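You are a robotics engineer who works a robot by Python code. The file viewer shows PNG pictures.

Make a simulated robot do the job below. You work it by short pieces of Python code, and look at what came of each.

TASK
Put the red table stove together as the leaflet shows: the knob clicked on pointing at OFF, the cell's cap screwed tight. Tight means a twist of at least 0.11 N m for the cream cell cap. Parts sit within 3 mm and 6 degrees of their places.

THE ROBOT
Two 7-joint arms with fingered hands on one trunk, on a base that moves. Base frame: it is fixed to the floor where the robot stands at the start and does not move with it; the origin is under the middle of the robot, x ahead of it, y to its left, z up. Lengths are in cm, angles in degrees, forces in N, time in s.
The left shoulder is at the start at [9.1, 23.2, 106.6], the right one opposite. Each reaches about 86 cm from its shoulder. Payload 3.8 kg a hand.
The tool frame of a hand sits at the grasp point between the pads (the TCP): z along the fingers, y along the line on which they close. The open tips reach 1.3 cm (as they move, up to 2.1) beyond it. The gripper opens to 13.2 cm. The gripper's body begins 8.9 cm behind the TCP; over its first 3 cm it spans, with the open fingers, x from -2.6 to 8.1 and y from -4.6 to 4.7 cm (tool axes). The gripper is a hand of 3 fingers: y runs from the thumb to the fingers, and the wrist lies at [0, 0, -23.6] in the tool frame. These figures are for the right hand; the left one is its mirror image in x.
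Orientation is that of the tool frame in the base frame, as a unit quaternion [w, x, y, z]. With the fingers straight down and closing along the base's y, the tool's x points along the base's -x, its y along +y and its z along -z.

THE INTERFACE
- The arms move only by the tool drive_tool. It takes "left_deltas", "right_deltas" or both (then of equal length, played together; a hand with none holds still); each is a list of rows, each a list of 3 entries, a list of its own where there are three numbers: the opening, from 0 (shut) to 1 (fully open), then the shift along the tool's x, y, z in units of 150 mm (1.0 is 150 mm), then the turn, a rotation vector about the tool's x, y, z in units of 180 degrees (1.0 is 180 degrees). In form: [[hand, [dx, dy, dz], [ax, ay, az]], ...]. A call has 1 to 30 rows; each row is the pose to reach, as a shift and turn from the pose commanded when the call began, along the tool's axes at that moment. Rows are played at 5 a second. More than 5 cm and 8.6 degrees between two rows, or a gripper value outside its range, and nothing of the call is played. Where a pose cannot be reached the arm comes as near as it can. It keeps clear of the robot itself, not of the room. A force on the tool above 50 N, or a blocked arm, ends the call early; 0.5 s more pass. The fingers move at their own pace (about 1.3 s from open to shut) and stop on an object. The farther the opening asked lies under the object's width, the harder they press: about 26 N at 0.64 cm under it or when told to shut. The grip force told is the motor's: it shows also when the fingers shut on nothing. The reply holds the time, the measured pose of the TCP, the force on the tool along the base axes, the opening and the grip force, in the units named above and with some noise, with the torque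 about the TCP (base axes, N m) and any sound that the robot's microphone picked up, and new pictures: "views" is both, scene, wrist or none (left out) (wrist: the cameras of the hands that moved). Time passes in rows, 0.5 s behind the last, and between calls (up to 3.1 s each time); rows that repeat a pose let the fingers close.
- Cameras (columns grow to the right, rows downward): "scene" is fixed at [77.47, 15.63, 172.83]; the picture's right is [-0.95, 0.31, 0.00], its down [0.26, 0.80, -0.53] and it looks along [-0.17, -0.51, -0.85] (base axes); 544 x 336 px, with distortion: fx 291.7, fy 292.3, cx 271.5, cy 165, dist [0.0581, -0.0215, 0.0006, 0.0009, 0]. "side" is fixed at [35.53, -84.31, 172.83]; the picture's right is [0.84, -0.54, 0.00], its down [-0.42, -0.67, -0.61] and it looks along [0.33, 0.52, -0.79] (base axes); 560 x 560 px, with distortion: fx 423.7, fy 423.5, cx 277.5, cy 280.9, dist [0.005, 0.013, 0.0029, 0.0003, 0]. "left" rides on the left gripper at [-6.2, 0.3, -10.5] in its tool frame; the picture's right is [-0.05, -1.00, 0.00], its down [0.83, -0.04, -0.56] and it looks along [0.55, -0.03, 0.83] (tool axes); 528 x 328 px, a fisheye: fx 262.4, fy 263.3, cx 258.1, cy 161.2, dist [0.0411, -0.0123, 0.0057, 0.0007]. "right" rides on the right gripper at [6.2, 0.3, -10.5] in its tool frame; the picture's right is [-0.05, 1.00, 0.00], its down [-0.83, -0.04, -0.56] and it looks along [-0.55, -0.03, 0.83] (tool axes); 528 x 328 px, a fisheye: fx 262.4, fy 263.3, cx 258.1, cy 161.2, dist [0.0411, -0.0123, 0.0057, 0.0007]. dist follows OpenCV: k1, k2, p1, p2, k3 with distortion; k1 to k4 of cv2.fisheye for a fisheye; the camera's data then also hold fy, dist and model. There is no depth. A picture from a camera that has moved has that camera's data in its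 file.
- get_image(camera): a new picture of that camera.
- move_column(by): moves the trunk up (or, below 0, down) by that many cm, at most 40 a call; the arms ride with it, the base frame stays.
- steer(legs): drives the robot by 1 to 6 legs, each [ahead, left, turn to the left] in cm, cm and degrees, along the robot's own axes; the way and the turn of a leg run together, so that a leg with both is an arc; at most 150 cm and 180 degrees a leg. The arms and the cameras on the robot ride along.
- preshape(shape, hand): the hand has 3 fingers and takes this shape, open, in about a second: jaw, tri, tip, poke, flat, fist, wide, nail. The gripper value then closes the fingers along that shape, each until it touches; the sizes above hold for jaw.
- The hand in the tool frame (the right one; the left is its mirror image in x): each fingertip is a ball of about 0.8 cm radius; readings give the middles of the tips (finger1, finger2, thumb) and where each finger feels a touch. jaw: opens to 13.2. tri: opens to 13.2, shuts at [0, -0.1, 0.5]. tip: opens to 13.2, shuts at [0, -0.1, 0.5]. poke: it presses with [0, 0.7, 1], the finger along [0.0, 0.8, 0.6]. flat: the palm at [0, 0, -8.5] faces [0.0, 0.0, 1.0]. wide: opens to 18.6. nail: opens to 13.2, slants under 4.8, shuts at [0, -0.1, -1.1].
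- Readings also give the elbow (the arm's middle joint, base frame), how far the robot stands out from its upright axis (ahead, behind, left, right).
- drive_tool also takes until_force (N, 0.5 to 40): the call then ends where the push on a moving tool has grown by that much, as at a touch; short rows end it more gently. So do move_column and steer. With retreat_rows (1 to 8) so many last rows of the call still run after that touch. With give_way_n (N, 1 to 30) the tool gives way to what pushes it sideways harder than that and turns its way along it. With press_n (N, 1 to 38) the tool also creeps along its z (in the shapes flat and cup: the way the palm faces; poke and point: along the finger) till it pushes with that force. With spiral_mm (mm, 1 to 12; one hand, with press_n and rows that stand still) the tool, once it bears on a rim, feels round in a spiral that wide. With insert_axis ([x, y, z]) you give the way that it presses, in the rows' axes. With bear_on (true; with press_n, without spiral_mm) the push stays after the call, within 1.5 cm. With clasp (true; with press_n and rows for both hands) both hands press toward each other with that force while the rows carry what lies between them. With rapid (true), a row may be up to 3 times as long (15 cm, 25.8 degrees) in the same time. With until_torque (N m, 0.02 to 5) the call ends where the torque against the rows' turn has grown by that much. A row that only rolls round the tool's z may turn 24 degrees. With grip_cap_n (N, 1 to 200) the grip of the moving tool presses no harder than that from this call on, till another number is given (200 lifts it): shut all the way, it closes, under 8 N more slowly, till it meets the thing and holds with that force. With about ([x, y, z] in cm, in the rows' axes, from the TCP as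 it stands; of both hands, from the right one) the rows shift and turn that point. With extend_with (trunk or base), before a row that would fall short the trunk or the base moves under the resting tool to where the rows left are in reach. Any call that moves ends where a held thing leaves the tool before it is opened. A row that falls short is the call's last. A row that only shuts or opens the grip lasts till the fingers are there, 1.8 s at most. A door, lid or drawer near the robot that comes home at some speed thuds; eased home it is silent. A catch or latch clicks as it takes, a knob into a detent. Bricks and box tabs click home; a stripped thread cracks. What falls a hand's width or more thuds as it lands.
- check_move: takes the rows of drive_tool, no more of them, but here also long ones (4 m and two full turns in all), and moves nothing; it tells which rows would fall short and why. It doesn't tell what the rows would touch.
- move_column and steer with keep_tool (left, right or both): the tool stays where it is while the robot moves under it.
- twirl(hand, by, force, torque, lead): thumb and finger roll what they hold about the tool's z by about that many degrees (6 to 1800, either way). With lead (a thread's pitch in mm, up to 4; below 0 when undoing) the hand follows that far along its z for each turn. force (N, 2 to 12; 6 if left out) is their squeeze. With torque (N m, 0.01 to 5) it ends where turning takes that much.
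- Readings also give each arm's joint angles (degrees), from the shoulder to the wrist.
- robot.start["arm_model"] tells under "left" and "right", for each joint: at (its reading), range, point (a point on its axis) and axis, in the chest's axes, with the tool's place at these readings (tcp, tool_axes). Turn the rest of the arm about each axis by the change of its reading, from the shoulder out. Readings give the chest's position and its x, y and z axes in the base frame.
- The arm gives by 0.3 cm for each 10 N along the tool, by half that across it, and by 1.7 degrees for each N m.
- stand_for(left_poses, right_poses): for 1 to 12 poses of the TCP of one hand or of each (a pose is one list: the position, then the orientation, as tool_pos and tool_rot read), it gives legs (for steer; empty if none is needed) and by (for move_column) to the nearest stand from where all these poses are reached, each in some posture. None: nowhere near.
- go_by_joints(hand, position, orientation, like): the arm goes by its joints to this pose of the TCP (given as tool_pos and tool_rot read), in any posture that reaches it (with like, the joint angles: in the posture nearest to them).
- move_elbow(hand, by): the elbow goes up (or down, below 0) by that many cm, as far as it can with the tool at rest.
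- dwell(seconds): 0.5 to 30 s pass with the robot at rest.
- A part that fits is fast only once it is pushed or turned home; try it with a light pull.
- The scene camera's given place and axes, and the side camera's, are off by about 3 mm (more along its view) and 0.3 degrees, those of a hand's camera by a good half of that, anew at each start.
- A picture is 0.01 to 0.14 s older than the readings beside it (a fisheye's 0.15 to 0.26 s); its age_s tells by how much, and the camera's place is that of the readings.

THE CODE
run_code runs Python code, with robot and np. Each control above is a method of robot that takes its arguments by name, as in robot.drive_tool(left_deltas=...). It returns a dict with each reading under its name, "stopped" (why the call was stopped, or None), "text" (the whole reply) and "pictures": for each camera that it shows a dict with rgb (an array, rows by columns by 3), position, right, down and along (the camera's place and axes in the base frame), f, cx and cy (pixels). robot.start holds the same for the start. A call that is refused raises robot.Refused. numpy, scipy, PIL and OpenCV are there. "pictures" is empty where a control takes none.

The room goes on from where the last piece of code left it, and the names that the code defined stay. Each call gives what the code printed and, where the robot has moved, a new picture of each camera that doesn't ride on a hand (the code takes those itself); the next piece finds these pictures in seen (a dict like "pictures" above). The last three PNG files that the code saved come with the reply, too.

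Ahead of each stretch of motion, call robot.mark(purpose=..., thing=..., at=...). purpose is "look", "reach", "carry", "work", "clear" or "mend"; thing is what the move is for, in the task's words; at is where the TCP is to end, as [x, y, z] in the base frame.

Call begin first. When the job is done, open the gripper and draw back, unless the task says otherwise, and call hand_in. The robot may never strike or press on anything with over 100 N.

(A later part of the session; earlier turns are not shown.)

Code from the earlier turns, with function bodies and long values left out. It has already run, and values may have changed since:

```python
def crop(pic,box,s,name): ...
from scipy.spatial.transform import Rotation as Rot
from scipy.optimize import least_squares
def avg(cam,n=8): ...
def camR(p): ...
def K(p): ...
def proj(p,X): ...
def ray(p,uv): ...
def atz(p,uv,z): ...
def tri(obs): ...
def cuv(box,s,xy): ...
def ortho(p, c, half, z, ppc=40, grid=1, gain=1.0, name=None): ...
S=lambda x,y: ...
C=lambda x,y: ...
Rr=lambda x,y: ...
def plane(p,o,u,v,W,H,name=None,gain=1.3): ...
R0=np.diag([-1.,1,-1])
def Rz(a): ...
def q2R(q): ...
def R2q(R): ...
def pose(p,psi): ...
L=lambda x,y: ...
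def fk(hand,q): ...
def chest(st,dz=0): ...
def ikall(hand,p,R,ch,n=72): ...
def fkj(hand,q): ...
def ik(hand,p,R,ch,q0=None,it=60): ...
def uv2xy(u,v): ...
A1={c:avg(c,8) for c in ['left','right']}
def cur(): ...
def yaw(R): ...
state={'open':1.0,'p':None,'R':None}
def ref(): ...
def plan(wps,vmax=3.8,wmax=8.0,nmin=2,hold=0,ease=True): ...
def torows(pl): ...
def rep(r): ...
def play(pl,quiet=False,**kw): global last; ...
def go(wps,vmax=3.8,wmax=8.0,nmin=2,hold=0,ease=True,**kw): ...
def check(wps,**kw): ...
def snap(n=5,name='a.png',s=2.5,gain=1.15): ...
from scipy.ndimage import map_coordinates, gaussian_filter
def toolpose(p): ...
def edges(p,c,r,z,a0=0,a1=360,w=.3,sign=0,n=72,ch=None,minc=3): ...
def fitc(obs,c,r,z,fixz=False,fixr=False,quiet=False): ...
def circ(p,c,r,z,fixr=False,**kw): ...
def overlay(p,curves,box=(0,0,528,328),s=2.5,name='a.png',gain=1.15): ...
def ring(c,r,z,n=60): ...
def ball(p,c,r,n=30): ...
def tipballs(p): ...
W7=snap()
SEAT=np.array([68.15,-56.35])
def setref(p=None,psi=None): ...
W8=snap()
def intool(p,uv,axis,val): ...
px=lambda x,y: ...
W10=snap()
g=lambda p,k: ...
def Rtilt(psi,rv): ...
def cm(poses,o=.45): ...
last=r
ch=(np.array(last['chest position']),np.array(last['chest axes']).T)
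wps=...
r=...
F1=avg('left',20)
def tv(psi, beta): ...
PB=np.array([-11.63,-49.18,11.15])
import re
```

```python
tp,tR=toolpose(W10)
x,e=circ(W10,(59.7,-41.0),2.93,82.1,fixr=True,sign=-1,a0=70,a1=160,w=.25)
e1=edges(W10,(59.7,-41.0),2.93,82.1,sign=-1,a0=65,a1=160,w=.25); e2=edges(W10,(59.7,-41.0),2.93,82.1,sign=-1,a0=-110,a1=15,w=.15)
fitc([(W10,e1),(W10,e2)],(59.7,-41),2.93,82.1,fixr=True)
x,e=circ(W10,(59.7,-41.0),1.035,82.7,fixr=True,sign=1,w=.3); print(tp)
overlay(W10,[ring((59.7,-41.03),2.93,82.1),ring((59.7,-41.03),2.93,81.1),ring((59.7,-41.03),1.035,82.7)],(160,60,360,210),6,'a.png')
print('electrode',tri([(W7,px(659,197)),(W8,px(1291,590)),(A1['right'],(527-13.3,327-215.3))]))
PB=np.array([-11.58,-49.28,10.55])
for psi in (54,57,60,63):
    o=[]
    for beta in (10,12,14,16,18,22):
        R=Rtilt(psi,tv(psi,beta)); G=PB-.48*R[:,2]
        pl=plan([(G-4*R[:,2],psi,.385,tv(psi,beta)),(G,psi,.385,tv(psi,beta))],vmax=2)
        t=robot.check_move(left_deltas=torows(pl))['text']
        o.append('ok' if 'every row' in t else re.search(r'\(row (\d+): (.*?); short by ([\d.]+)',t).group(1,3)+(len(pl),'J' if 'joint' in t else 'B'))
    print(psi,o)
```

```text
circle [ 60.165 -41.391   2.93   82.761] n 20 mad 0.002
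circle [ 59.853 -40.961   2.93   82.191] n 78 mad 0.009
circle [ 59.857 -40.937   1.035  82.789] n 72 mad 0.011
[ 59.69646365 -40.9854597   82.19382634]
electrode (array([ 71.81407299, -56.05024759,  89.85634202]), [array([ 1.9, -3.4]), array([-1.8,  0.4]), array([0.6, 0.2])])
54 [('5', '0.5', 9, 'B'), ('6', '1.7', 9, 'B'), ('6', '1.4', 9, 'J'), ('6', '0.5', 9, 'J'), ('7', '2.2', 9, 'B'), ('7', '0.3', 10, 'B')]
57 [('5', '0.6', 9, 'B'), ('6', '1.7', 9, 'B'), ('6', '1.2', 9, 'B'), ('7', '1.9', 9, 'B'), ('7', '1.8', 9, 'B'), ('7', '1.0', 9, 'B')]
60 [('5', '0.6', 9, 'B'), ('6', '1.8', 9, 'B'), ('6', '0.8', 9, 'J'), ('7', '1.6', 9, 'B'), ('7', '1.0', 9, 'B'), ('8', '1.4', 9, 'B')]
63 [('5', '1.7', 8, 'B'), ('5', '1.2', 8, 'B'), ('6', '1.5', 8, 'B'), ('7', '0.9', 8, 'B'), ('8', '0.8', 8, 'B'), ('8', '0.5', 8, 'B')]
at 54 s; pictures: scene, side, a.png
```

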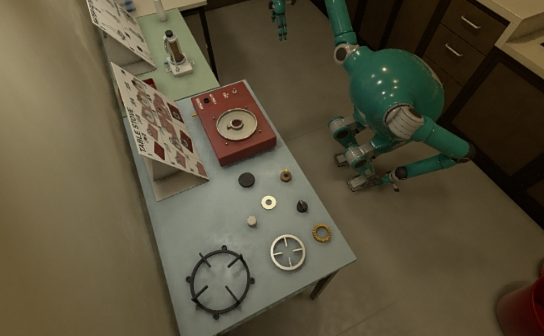

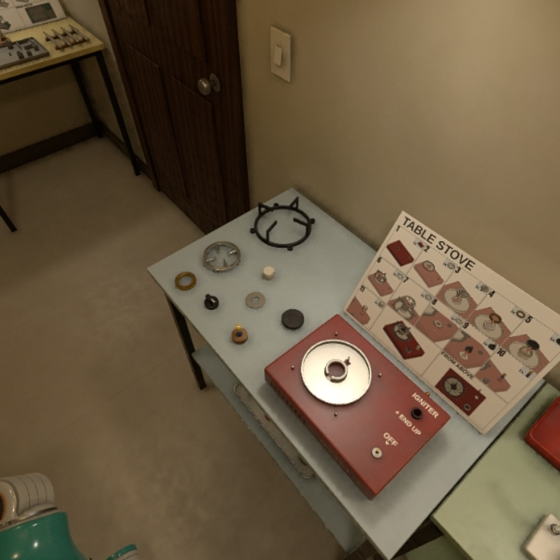

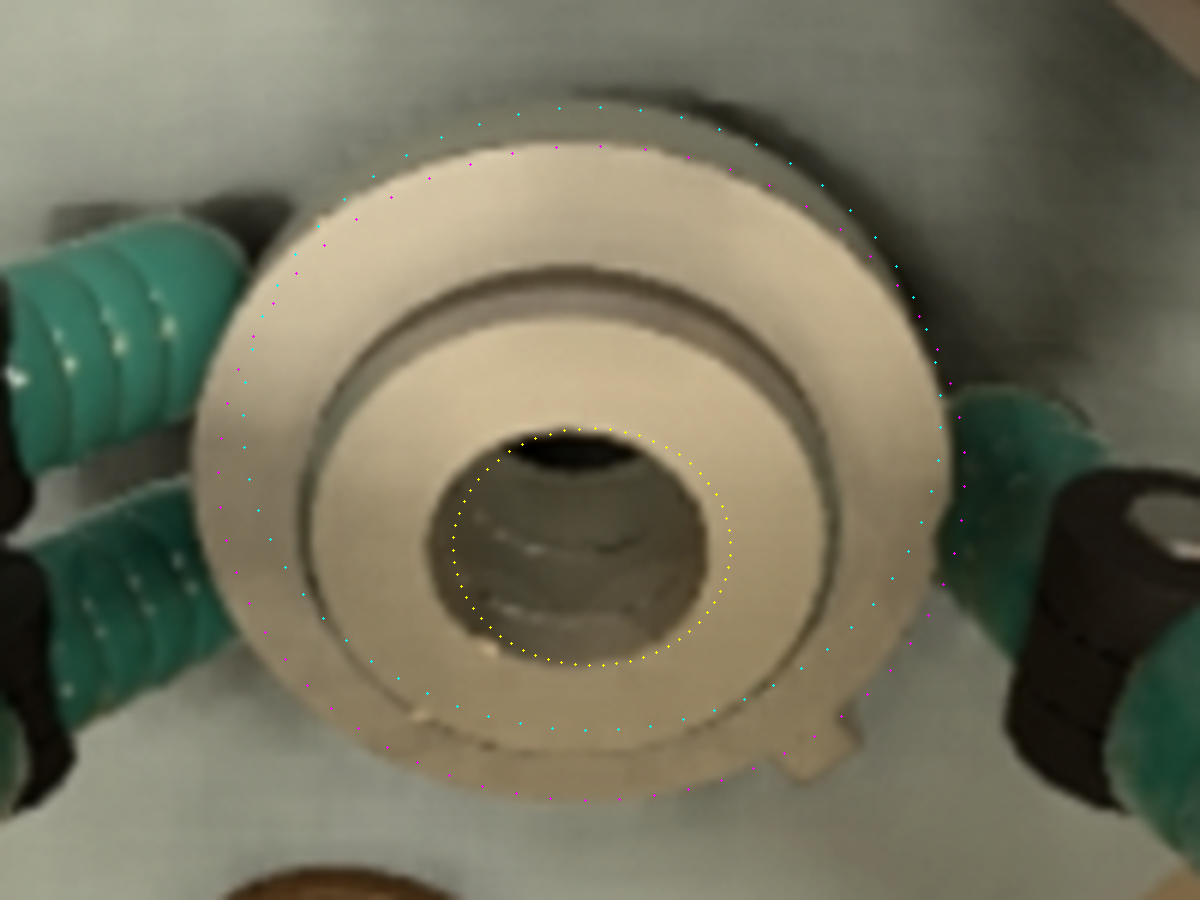

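```python
EL=SEAT+3.55*np.array([np.cos(np.radians(7.3)),np.sin(np.radians(7.3))])
zs=np.arange(87.5,92.1,.5)
overlay(W8,[np.c_[np.tile(EL,(len(zs),1)),zs]],(470,190,528,260),12,'a.png'); print(zs)
for psi in (66,70,74,114,118,122):
    o=[]
    for beta in (10,13,16,19,22,26):
        R=Rtilt(psi,tv(psi,beta)); G=PB-.48*R[:,2]
        pl=plan([(G-4*R[:,2],psi,.385,tv(psi,beta)),(G,psi,.385,tv(psi,beta))],vmax=2)
        t=robot.check_move(left_deltas=torows(pl))['text']
        o.append('ok' if 'every row' in t else re.search(r'\(row (\d+): (.*?); short by ([\d.]+)',t).group(1,3)+(len(pl),'J' if 'joint' in t else 'B'))
    print(psi,o)
```

```text
[87.5 88.  88.5 89.  89.5 90.  90.5 91.  91.5 92. ]
66 [('5', '1.8', 8, 'B'), ('5', '0.4', 8, 'B'), 'ok', 'ok', 'ok', ('8', '0.3', 8, 'B')]
70 [('4', '1.2', 7, 'B'), 'ok', 'ok', 'ok', 'ok', ('8', '0.3', 8, 'B')]
74 [('4', '1.4', 7, 'B'), 'ok', 'ok', 'ok', 'ok', ('7', '0.3', 7, 'B')]
114 [('5', '0.6', 8, 'B'), 'ok', 'ok', 'ok', 'ok', ('8', '0.3', 8, 'B')]
118 [('5', '0.5', 8, 'B'), 'ok', 'ok', 'ok', 'ok', ('9', '0.3', 9, 'B')]
122 [('6', '0.8', 9, 'B'), ('9', '0.9', 9, 'B'), ('9', '0.7', 9, 'B'), ('9', '0.7', 9, 'B'), ('9', '0.6', 9, 'B'), ('9', '0.5', 9, 'B')]
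at 54 s; pictures: scene, side, a.png
```

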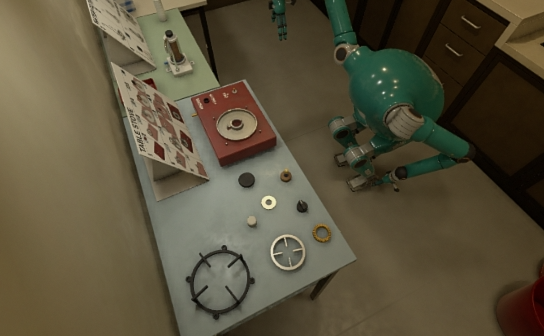

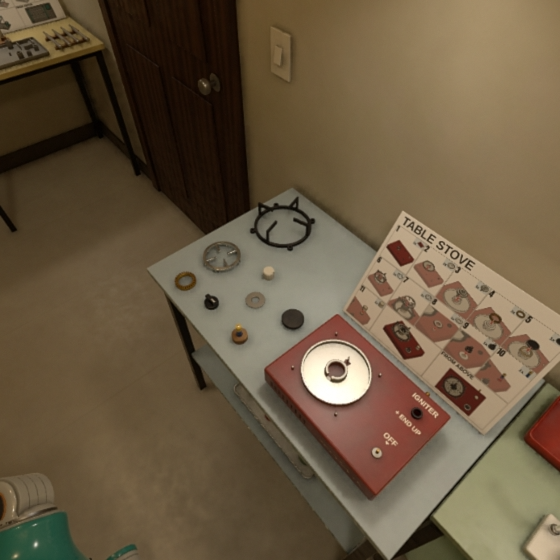

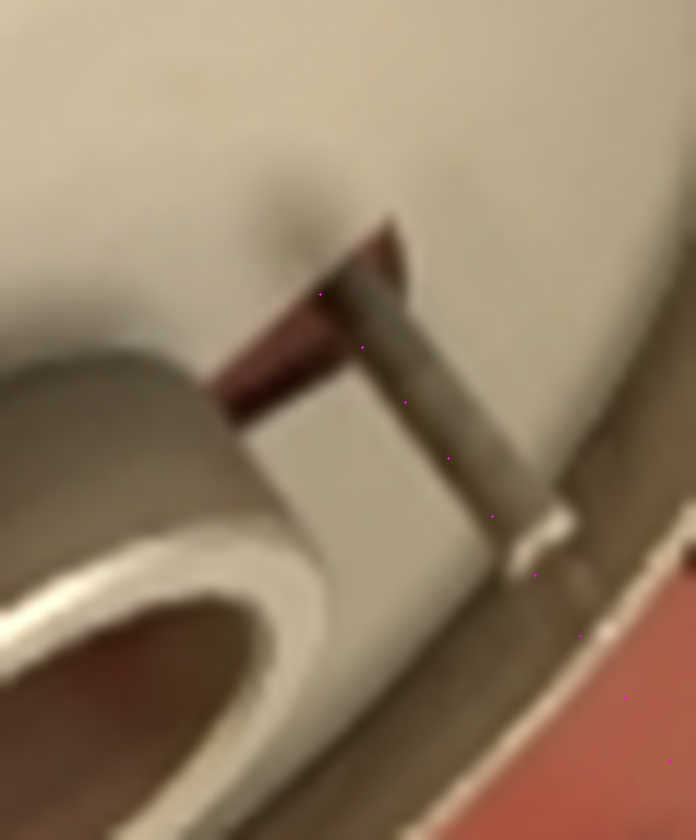

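```python
psi,beta=66.5,16
R=Rtilt(psi,tv(psi,beta)); G=PB-.48*R[:,2]; print(G)
state['p']=np.array([-11.21,-45.8,17.07])
r=go([(G-4.5*R[:,2],psi+3,.39,tv(psi,beta)),(G-2.5*R[:,2],psi,.385,tv(psi,beta))],vmax=1.2,wmax=6,hold=2,until_force=4)
F2=snap(n=15,gain=1.8); print(toolpose(F2)[0])
ortho(F2,(-11.5,-49),5,11.05,90,1,2.2,'b.png');
```

```text
[-11.52724313 -49.15866751  11.01140561]
t 56.7 pos [-11.37 -48.56  13.6 ] psi 66.5 tilt [-14.8   6.4] F [-0.2, -0.2, -0.5] T [-0.03, 0.02, -0.01] w 7.24 grip 0.1 stopped None
   tips [[-1.11, 4.38, 0.44], [1.19, 4.39, 0.52], [0.0, -4.45, 0.48]] q [-13.3, 19.2, -21.8, 100.5, -164.0, 41.2, -10.7]
   | left_mean force: [-0.1, 0.18, -0.07]
   | left joints allow a turn about the tool's z of: [0.0, -60.0]
[-11.54551431 -48.42574082  13.60194347]
at 57 s; pictures: scene, side, a.png, b.png
```

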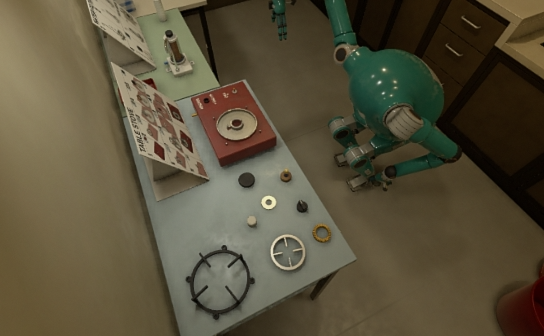

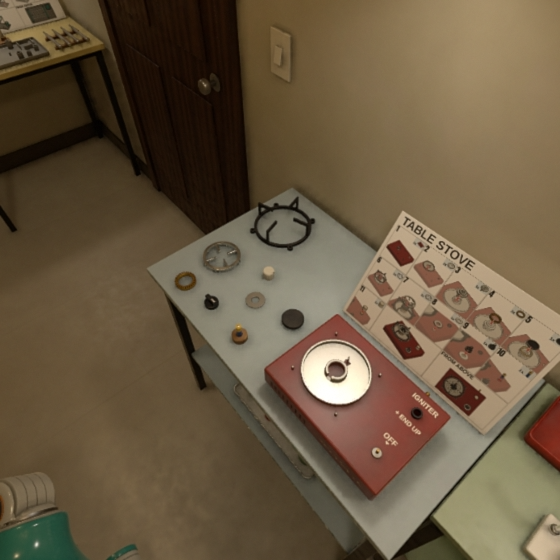

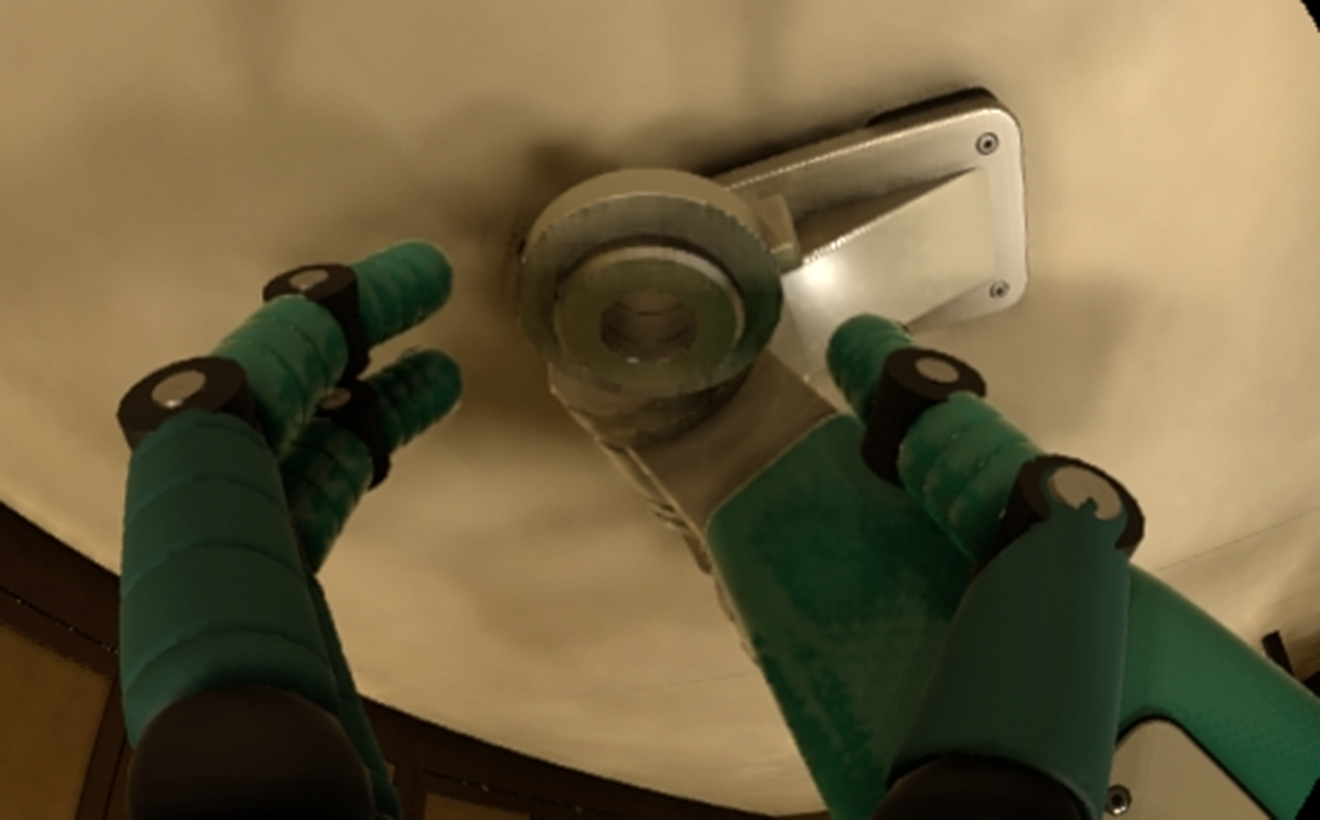

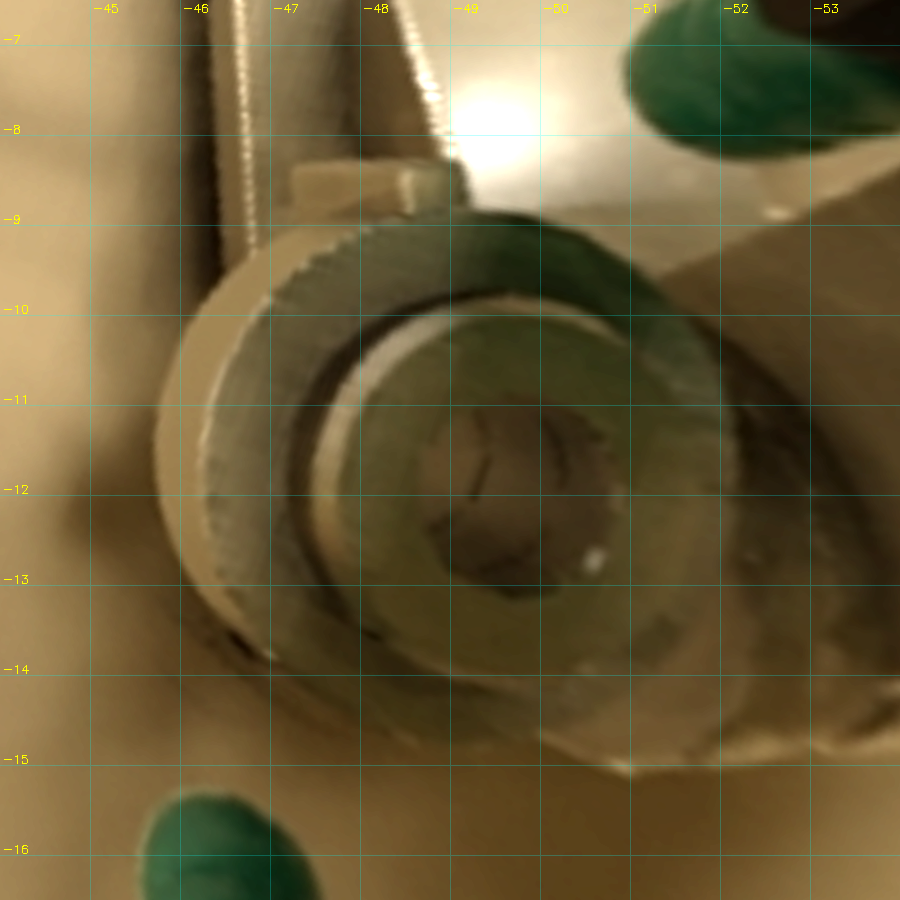

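```python
G=np.array([-11.42,-49.13,10.9])
r=check([(G,psi,.385,tv(psi,beta))],vmax=.5,ease=False)
if 'every row' in r['text']:
    r=go([(G,psi,.385,tv(psi,beta))],vmax=.5,ease=False,until_force=4)
    if not r['stopped']:
        p0,Rc=ref(); r=play([(p0,Rc,0.1)]*5,grip_cap_n=6)
    F3=snap(n=15,gain=1.8); print(toolpose(F3)[0])
```

```text
6 rows
every row is in reach
left fingertips at the last pose, as now bent (base frame): [[-15.2, -46.4, 10.2], [-16.1, -48.5, 10.9], [-7.5, -51.0, 10.5]]
t 58.4 pos [-11.59 -49.14  11.17] psi 66.5 tilt [-14.8   6.4] F [-0.5, -1.2, -0.2] T [0.0, 0.03, -0.03] w 7.24 grip 0.1 stopped None
   tips [[-1.11, 4.38, 0.44], [1.19, 4.39, 0.52], [0.0, -4.45, 0.48]] q [-10.2, 17.6, -22.3, 94.4, -163.9, 38.6, -11.3]
   | left joints allow a turn about the tool's z of: [0.0, -10.0]
t 60.1 pos [-11.59 -49.14  11.16] psi 66.5 tilt [-14.8   6.4] F [0.3, 0.8, -0.7] T [0.04, 0.04, -0.01] w 5.13 grip 6.2 stopped None
   tips [[-1.16, 3.3, 0.54], [1.16, 3.36, 0.45], [-0.04, -3.56, 0.39]] q [-10.2, 17.6, -22.3, 94.4, -163.9, 38.6, -11.3]
   | left_mean force: [0.19, 0.12, 0.0]
   | left_touch: [[-1.04, 2.68, 0.53], [0.93, 2.87, 0.42], [0.1, -2.78, 0.5]]
   | left joints allow a turn about the tool's z of: [0.0, -10.0]
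[-11.63623929 -49.01929399  11.21198835]
at 60 s; pictures: scene, side, a.png
```

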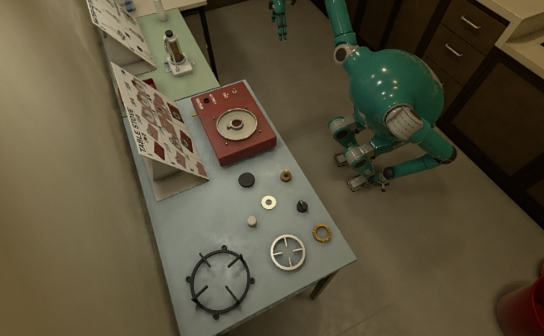

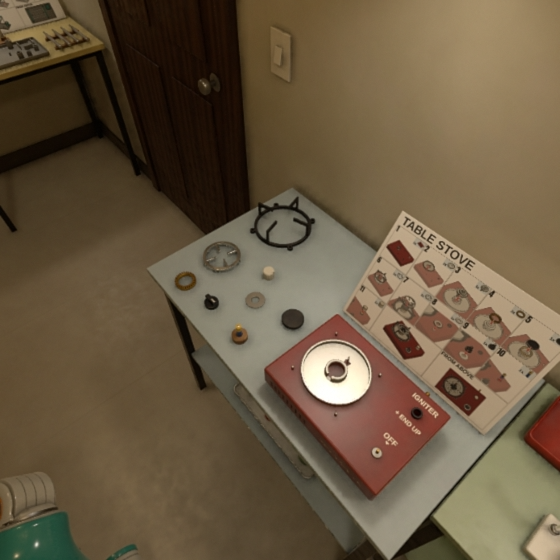

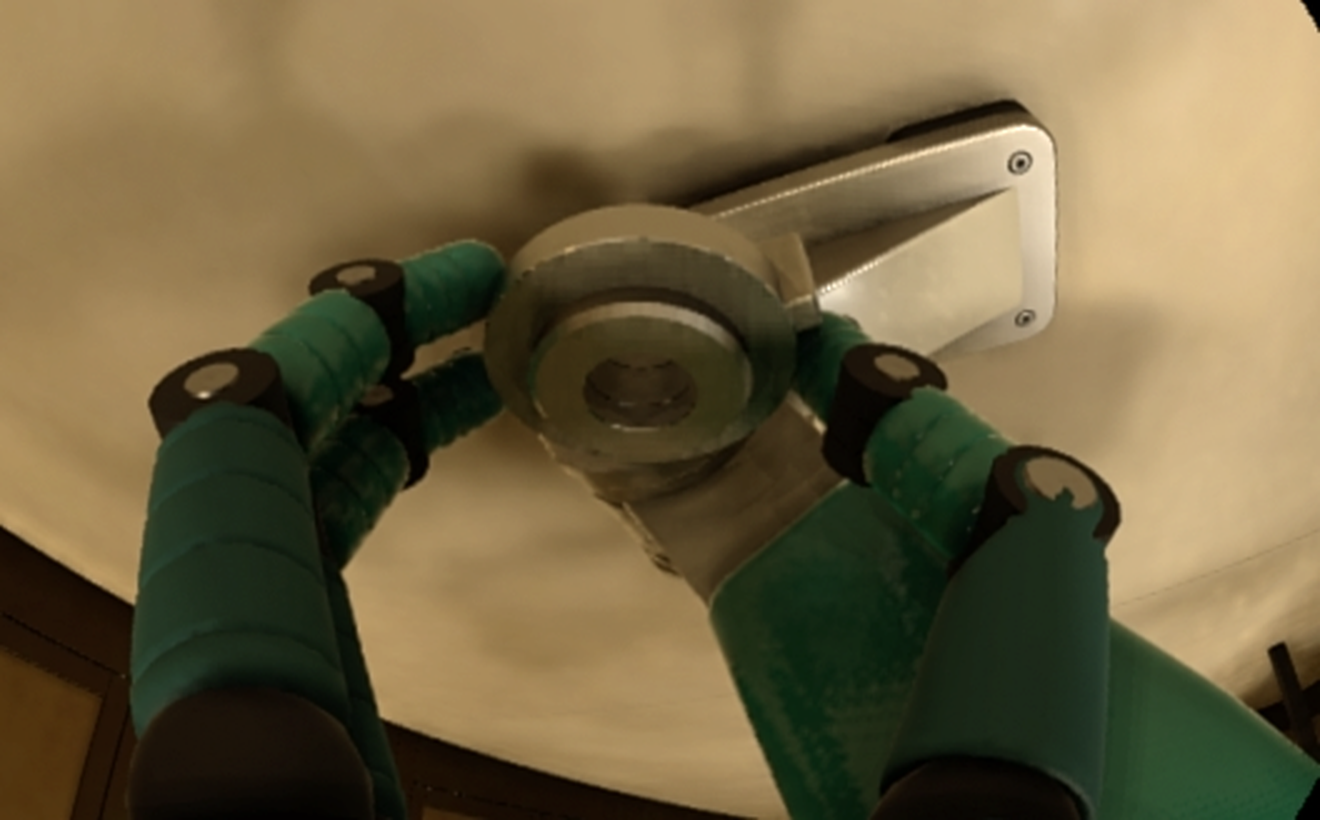

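```python
r=go([(G-2.5*R[:,2],psi,None,tv(psi,beta))],vmax=.5,hold=3)
F4=snap(n=15,gain=1.8); print(toolpose(F4)[0])
```

```text
t 62.4 pos [-11.29 -48.38  13.7 ] psi 66.5 tilt [-14.7   6.5] F [-0.2, -0.4, -0.7] T [-0.01, -0.01, -0.02] w 5.13 grip 5.4 stopped None
   tips [[-1.16, 3.3, 0.54], [1.16, 3.36, 0.45], [-0.04, -3.56, 0.39]] q [-13.4, 19.3, -21.6, 100.8, -163.8, 41.5, -10.9]
   | left_mean force: [0.28, 0.09, -0.38]
   | left_touch: [[-0.95, 2.68, 0.54], [0.84, 2.81, 0.42], [0.08, -2.83, 0.49]]
   | left joints allow a turn about the tool's z of: [10.0, -60.0]
[-11.36913486 -48.38279447  13.77434756]
at 62 s; pictures: scene, side, a.png
```

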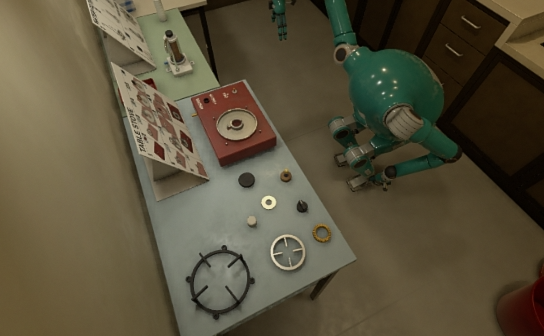

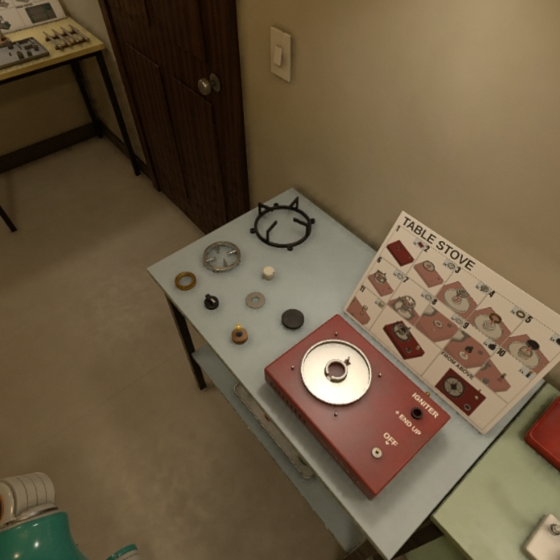

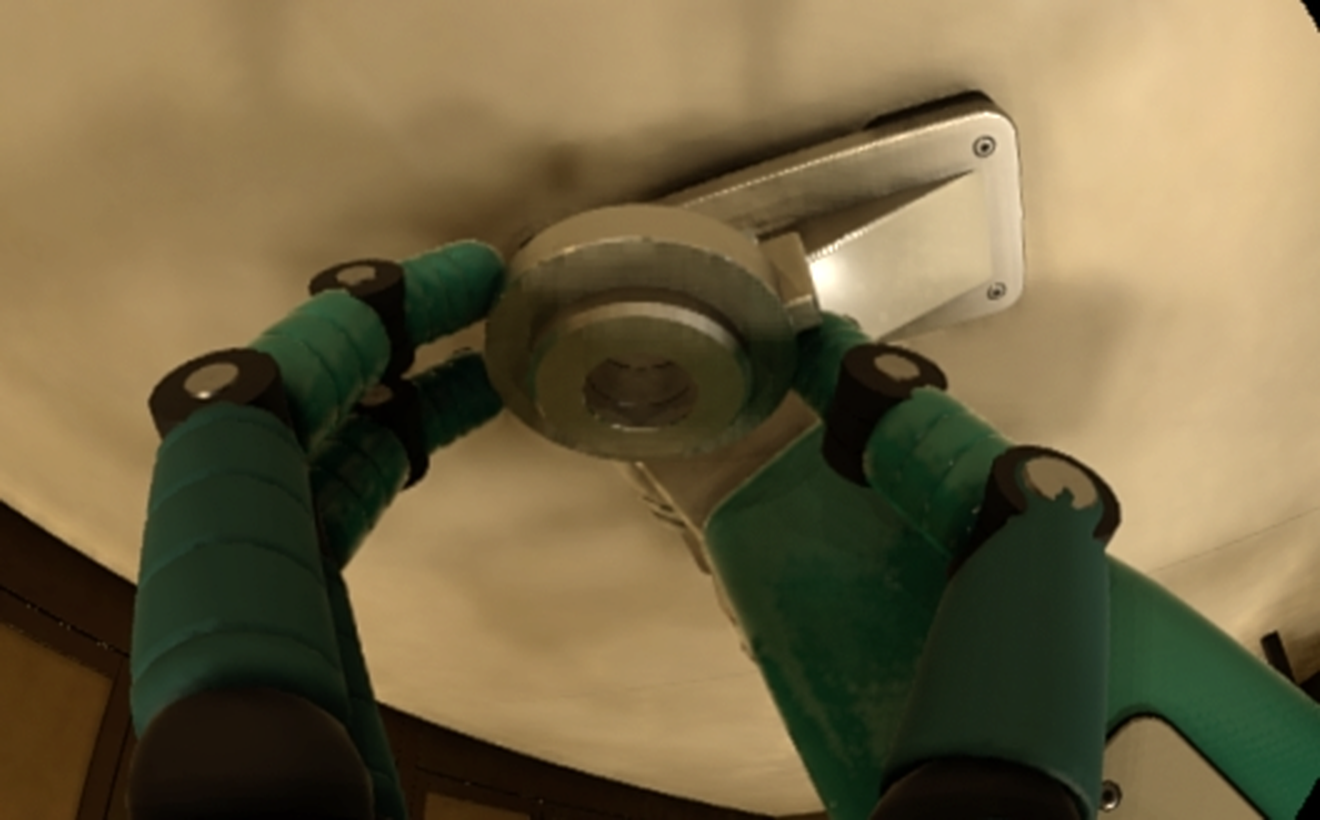

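```python
robot.mark(purpose='mend',thing='burner base',at=[30,-50,95])
def w(p,psi,b=16,o=None): return (p,psi,o,tv(psi,b))
wps=[w((-9.5,-42,17),68),w((-1,-35,19),66),w((13,-33,21),55),w((29,-37,32),25),w((33,-46,54),-20),w((29,-50,71),-50)]
r=check(wps,vmax=3.0,wmax=6)
q=np.array(last['left_joint angles'])
for p,R_,o in plan(wps)[1::3]:
    q,e,el,mg=ik('left',p,R_,ch,q0=q,it=25); print(p.round(),q.round(),round(e,2),el.round(),round(mg))
```

```text
35 rows
every row is in reach
left fingertips at the last pose, as now bent (base frame): [[32.2, -48.6, 70.4], [30.8, -46.8, 71.1], [26.3, -52.1, 70.9]]
[-11. -45.  15.] [ -18.   17.  -13.  105. -156.   45.  -22.] 0.0 [-25. -34.  63.] 8
[ -5. -37.  18.] [ -15.   30.   -6.  111. -142.   52.  -22.] 0.0 [-22. -27.  63.] 22
[  6. -34.  20.] [  -3.   41.   -4.  111. -134.   62.  -18.] 0.0 [-14. -22.  60.] 30
[ 16. -33.  22.] [  14.   52.   -9.  109. -126.   72.  -19.] 0.0 [ -4. -18.  58.] 35
[ 26. -35.  28.] [  35.   61.  -19.  108. -117.   82.  -21.] 0.0 [  7. -17.  60.] 33
[ 31. -39.  37.] [  57.   71.  -32.  115. -106.   89.  -26.] 0.0 [ 16. -16.  65.] 26
[ 33. -43.  46.] [ 86.  76. -51. 122. -93.  95. -30.] 0.0 [ 24. -18.  72.] 20
[ 33. -47.  57.] [118.  76. -70. 124. -77.  98. -39.] 0.0 [ 29. -21.  80.] 17
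[ 30. -49.  67.] [143.  74. -79. 127. -61. 102. -48.] 0.0 [ 30. -24.  89.] 13
at 62 s; pictures: scene, side
```

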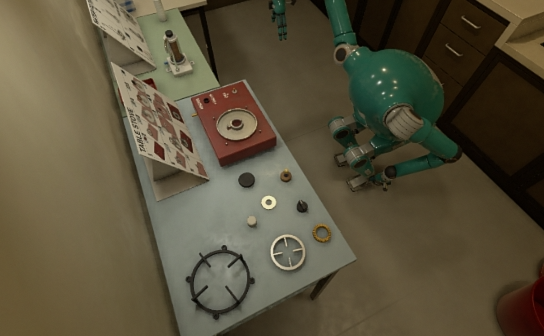

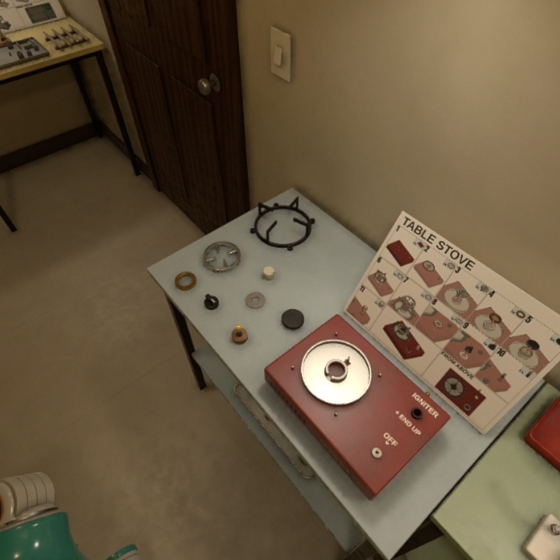

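```python
print(len(plan(wps,vmax=3.5,wmax=7.5)))
r=go(wps,vmax=3.5,wmax=7.5)
if not r['stopped']:
    r=robot.move_column(by=25); last=r; rep(r); print(r['trunk travel left (down, up)'],r['chest position'],r['right_tool_pos'])
F5=snap(n=5,gain=1.3)
```

```text
30
t 69.0 pos [ 28.9  -49.91  71.2 ] psi -50.2 tilt [12.1 10.4] F [0.4, 0.7, -0.1] T [0.03, -0.03, 0.03] w 5.1 grip 6.5 stopped None
   tips [[-1.16, 3.3, 0.54], [1.16, 3.36, 0.45], [-0.04, -3.56, 0.39]] q [143.8, 71.4, -70.7, 127.0, -56.2, 107.5, -48.5]
   | left_touch: [[-1.05, 2.7, 0.61], [0.91, 2.78, 0.39], [0.09, -2.79, 0.48]]
   | left joints allow a turn about the tool's z of: [120.0, -230.0]
t 72.6 pos [ 29.11 -49.93  96.09] psi -50.2 tilt [12.1 10.4] F [-0.3, 0.0, -1.2] T [-0.01, 0.0, 0.03] w 5.1 grip 5.9 stopped None
   tips [[-1.16, 3.3, 0.54], [1.16, 3.36, 0.45], [-0.04, -3.56, 0.39]] q [117.5, 63.2, -60.2, 115.3, -64.5, 115.0, -55.6]
   | left_touch: [[-0.97, 2.68, 0.66], [0.88, 2.75, 0.41], [0.04, -2.77, 0.52]]
[-35.5, 12.7] [-5.45, -66.82, 105.24] [33.29, -111.32, 110.93]
at 73 s; pictures: scene, side, a.png
```

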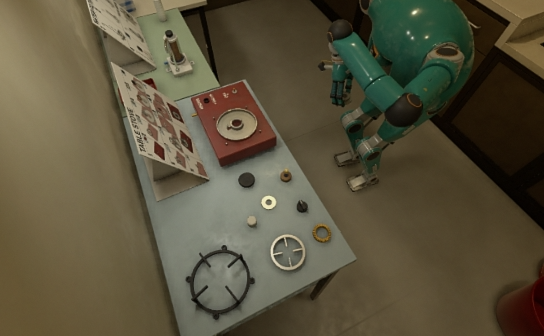

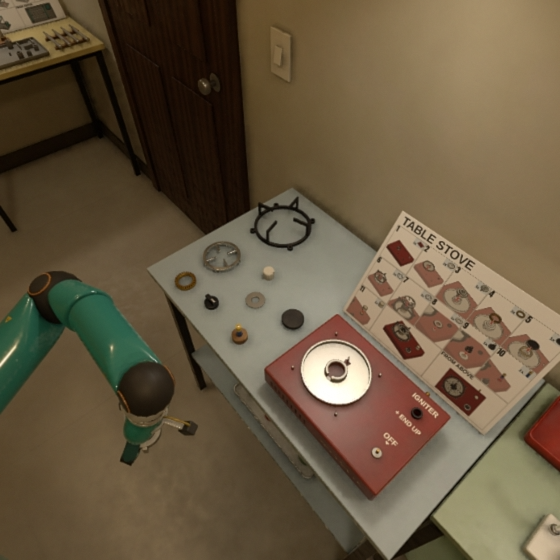

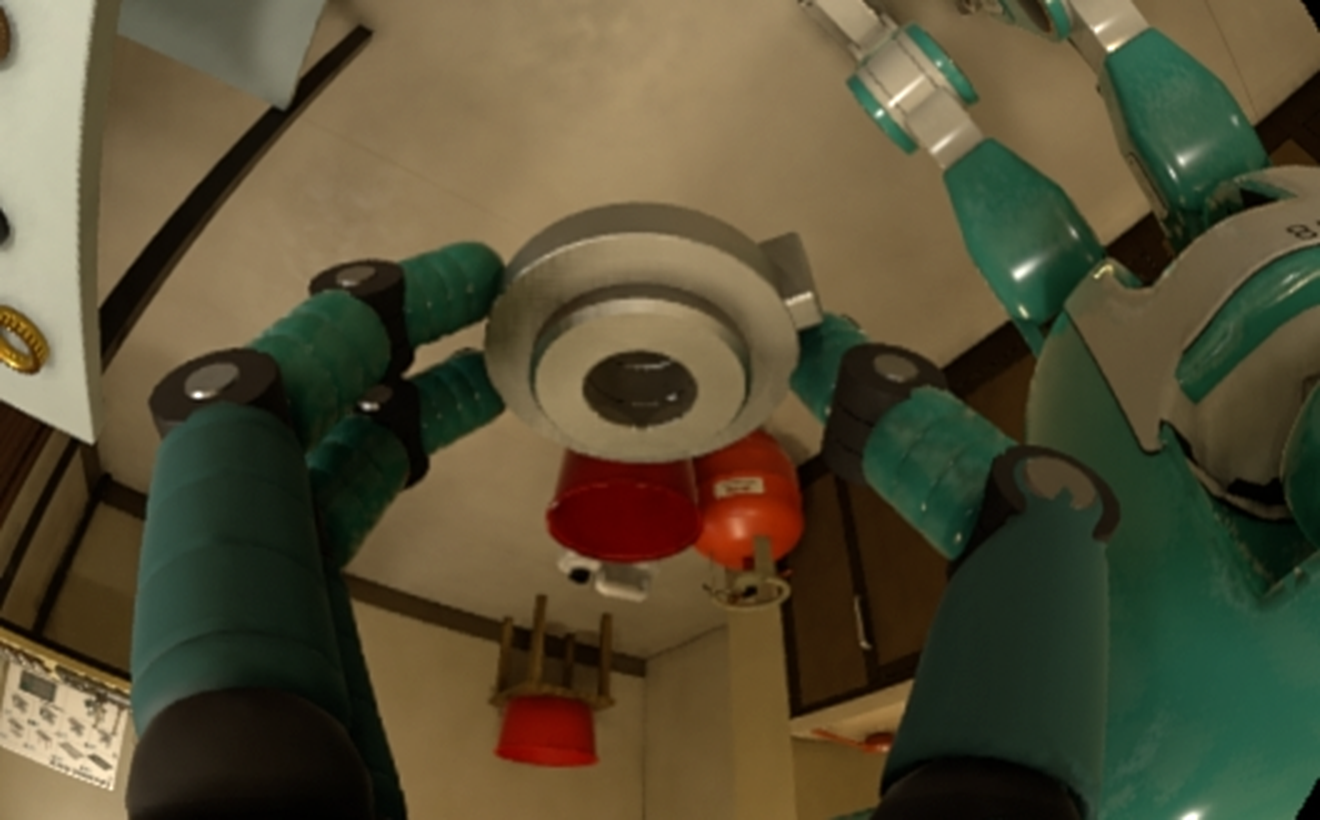

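```python
robot.mark(purpose='carry',thing='burner base',at=[68.15,-56.35,90.2])
r=robot.steer(legs=[[31.9,10.7,0]]); last=r; rep(r); print(r['robot x, y, heading'],r['chest position'])
F6=snap(n=8,gain=1.2)
```

```text
t 75.4 pos [ 61.45 -38.72  96.23] psi -49.7 tilt [12.  10.4] F [-0.2, 0.3, -0.4] T [0.01, 0.0, -0.01] w 5.09 grip 6.0 stopped None
   tips [[-1.16, 3.3, 0.54], [1.16, 3.36, 0.45], [-0.04, -3.56, 0.39]] q [117.6, 63.2, -60.1, 115.3, -64.5, 115.1, -55.6]
   | left_touch: [[-0.99, 2.76, 0.6], [0.93, 2.88, 0.38], [0.06, -2.82, 0.53]]
[22.33, -55.82, 0.3] [26.86, -55.66, 105.32]
at 75 s; pictures: scene, side, a.png
```

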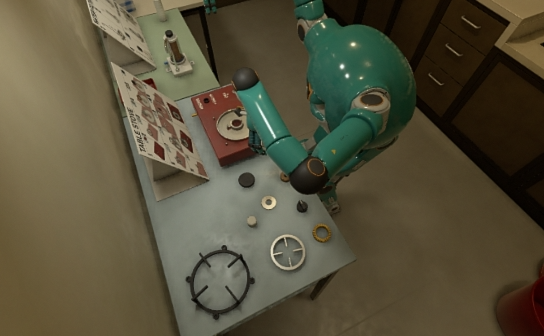

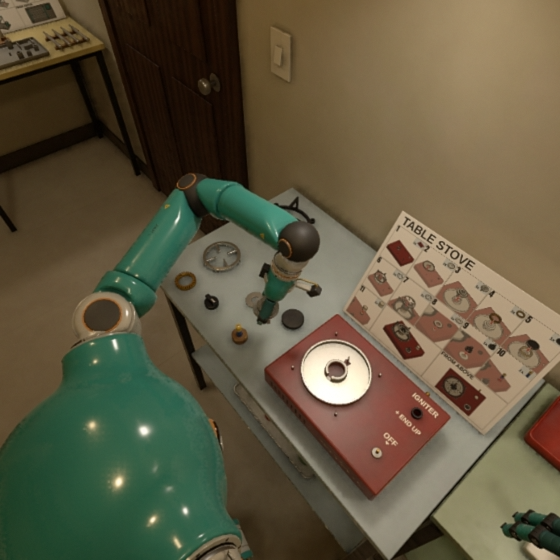

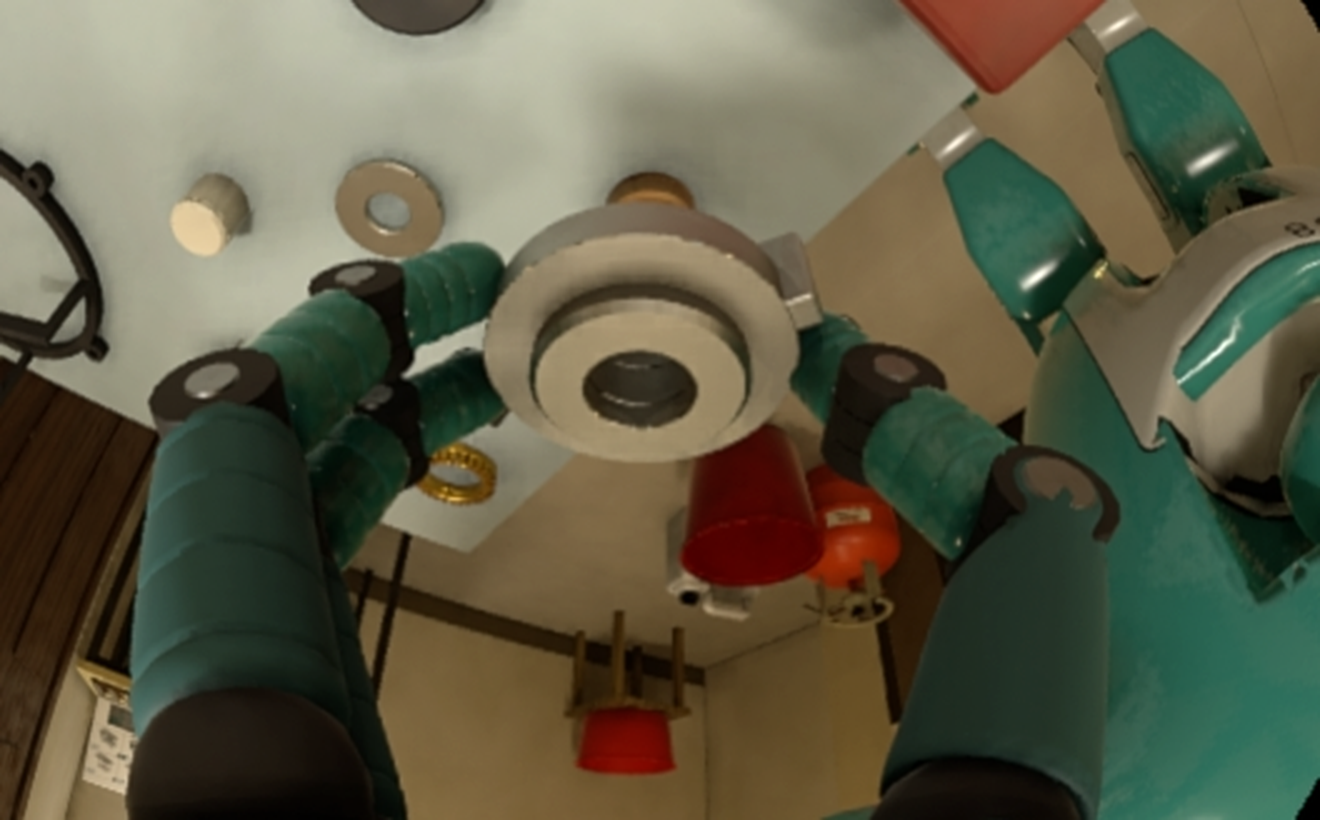

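```python
def edges3(p,c,Rm,r,h,a0,a1,w=.2,sign=0,n=60,ch=None,minc=2):
    g_=p['rgb'].astype(float); g_=g_.mean(2) if ch is None else g_@np.array(ch,float)
    g_=gaussian_filter(g_,.6); out=[]
    for a in np.radians(np.linspace(a0,a1,n)):
        rr=np.linspace(r-w,r+w,41); X=c+np.c_[rr*np.cos(a),rr*np.sin(a),np.full(41,h)]@Rm.T
        uv=proj(p,X)
        if uv.min()<1 or uv[:,0].max()>526 or uv[:,1].max()>326: continue
        v=map_coordinates(g_,[uv[:,1],uv[:,0]],order=3,prefilter=False); d=np.gradient(v)/(np.linalg.norm(uv[-1]-uv[0])/40)
        d=np.abs(d) if sign==0 else d*sign; i=np.argmax(d)
        if 0<i<40 and d[i]>minc: out.append(uv[i])
    return np.array(out).reshape(-1,2)
def onplane(p,uv,c,Rm,h):
    d=ray(p,uv)@Rm; o=(p['position']-c)@Rm
    return o+d*((h-o[2])/d[:,2])[:,None]
def fit3(p,c,Rm,circs,iters=3):
    for it in range(iters):
        E=[edges3(p,c,Rm,**k) for k in circs]
        def f(x):
            R_=Rot.from_rotvec([x[3],x[4],0]).as_matrix()@Rm
            return np.concatenate([np.linalg.norm(onplane(p,e,c+x[:3],R_,k['h'])[:,:2],axis=1)-k['r'] for e,k in zip(E,circs) if len(e)])
        s=least_squares(f,np.zeros(5),loss='soft_l1',f_scale=.02); x=s.x
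        c=c+x[:3]; Rm=Rot.from_rotvec([x[3],x[4],0]).as_matrix()@Rm
    print('fit',c.round(2),'normal',Rm[:,2].round(3),'n',[len(e) for e in E],'mad',np.median(np.abs(s.fun)).round(3)); return c,Rm
def ring3(c,Rm,r,h,n=60): return c+ring((0,0),r,h,n)@Rm.T
BC=[dict(r=2.93,h=0,a0=-75,a1=75,w=.2),dict(r=2.93,h=0,a0=120,a1=250,w=.2),dict(r=1.035,h=.6,a0=0,a1=354,w=.2,sign=1)]
tp,tR=toolpose(F6)
c,Rm=fit3(F6,tp+[0,0,.05],Rz(yaw(tR)),BC)
print('in tool',tR.T@(c-tp),tR.T@Rm[:,2],'tilt',np.degrees(np.arccos(-(tR.T@Rm[:,2])[2])))
overlay(F6,[ring3(c,Rm,2.93,0),ring3(c,Rm,2.93,-1),ring3(c,Rm,1.035,.6)],(170,60,360,200),6,'a.png');
```

```text
fit [ 61.43 -38.49  96.31] normal [ 0.022 -0.01   1.   ] n [60, 57, 60] mad 0.01
in tool [ 0.00863888  0.07898109 -0.00240661] [ 0.2527671   0.00546224 -0.96751173] tilt 14.644810188283833
at 75 s; pictures: a.png
```

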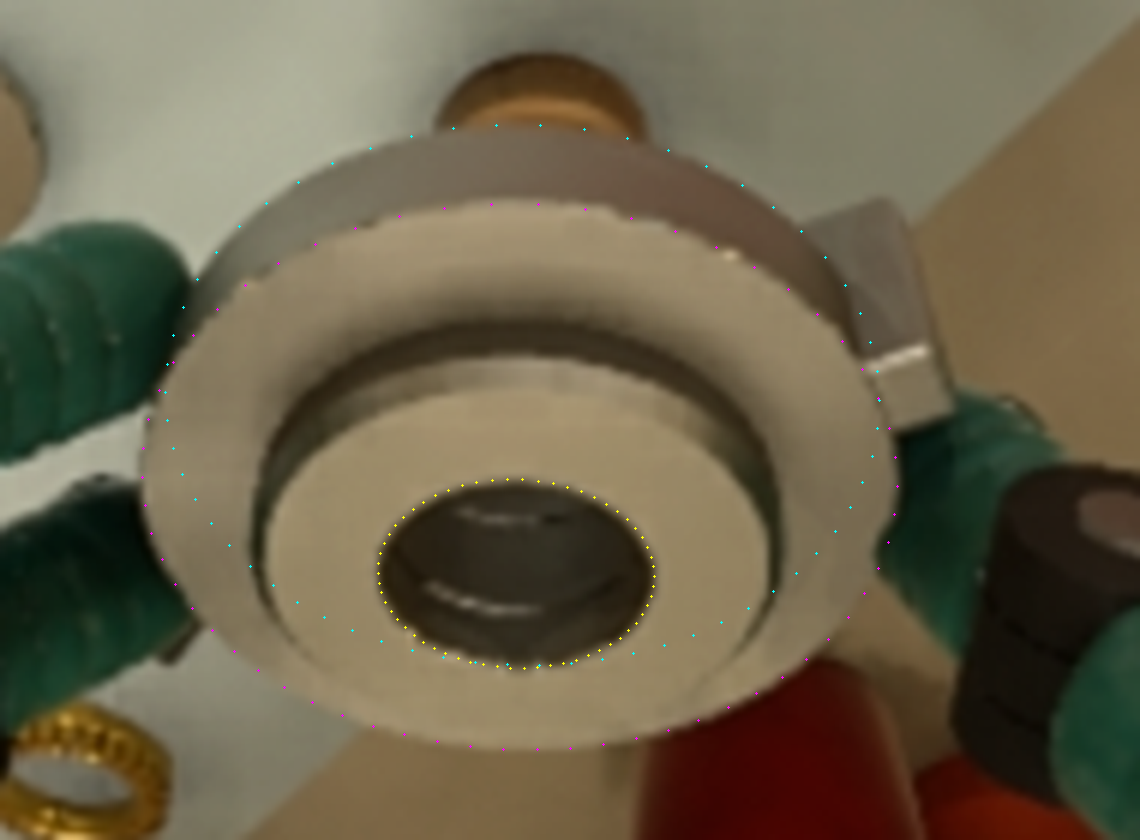

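```python
lg=onplane(F6,np.array([cuv((170,60),6,(928,346)),cuv((170,60),6,(953,411))]),c,Rm,0); print(lg)
la=np.degrees(np.arctan2(*lg.mean(0)[[1,0]])); print('lug rel',la)
Rpt=tR.T@Rm@Rz(la)   # part frame (x along the lug) in the tool
cpt=tR.T@(c-tp)
def toolfor(cw,Rw): R=Rw@Rpt.T; return cw-R@cpt,R
def aswp(p,R,o=None):
    ps=yaw(R); return (p,ps,o,list(Rot.from_matrix(R@(Rz(ps)@R0).T).as_rotvec(degrees=True)))
p1,R1=toolfor(np.r_[SEAT,92.8],Rz(187.3)); print(aswp(p1,R1))
setref(); state['R']=cur()[1]
wps=[w((65,-48,95.5),-85,15),aswp(p1,R1)]
r=check(wps,vmax=2.5,wmax=6)
if 'every row' in r['text']:
    r=go(wps,vmax=2.5,wmax=6,hold=2)
    F7=snap(n=8,gain=1.1); tp,tR=toolpose(F7)
    c,Rm=fit3(F7,tp+tR@cpt,tR@Rpt@Rz(-la),BC)
    ortho(F7,SEAT,6,89.25,80,1,1.1,'b.png')
```

```text
[[ 1.97535525 -2.79803089  0.        ]
 [ 1.39488273 -3.1222933   0.        ]]
lug rel -60.34862130779495
(array([ 68.07401498, -56.32719052,  92.79505654]), np.float64(-112.2747386862029), None, [np.float64(13.428876626242005), np.float64(-5.842579739125101), np.float64(-1.95941617081101e-15)])
13 rows
every row is in reach
left fingertips at the last pose, as now bent (base frame): [[70.6, -58.6, 92.0], [71.6, -56.5, 92.6], [64.8, -54.9, 92.4]]
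t 78.5 pos [ 68.13 -56.44  92.76] psi -112.6 tilt [13.5 -5.9] F [-0.1, 0.3, -0.9] T [-0.01, 0.0, -0.04] w 5.09 grip 6.1 stopped None
   tips [[-1.16, 3.3, 0.54], [1.16, 3.36, 0.45], [-0.04, -3.56, 0.39]] q [134.9, 35.1, -81.4, 95.9, -78.0, 99.8, -114.0]
   | left_mean force: [0.24, -0.31, -0.46]
   | left_touch: [[-0.99, 2.62, 0.61], [0.94, 2.84, 0.5], [0.1, -2.79, 0.51]]
   | left joints allow a turn about the tool's z of: [60.0, -300.0]
fit [ 68.22 -56.31  92.73] normal [-0.004 -0.002  1.   ] n [60, 58, 60] mad 0.01
at 78 s; pictures: scene, side, a.png, b.png
```

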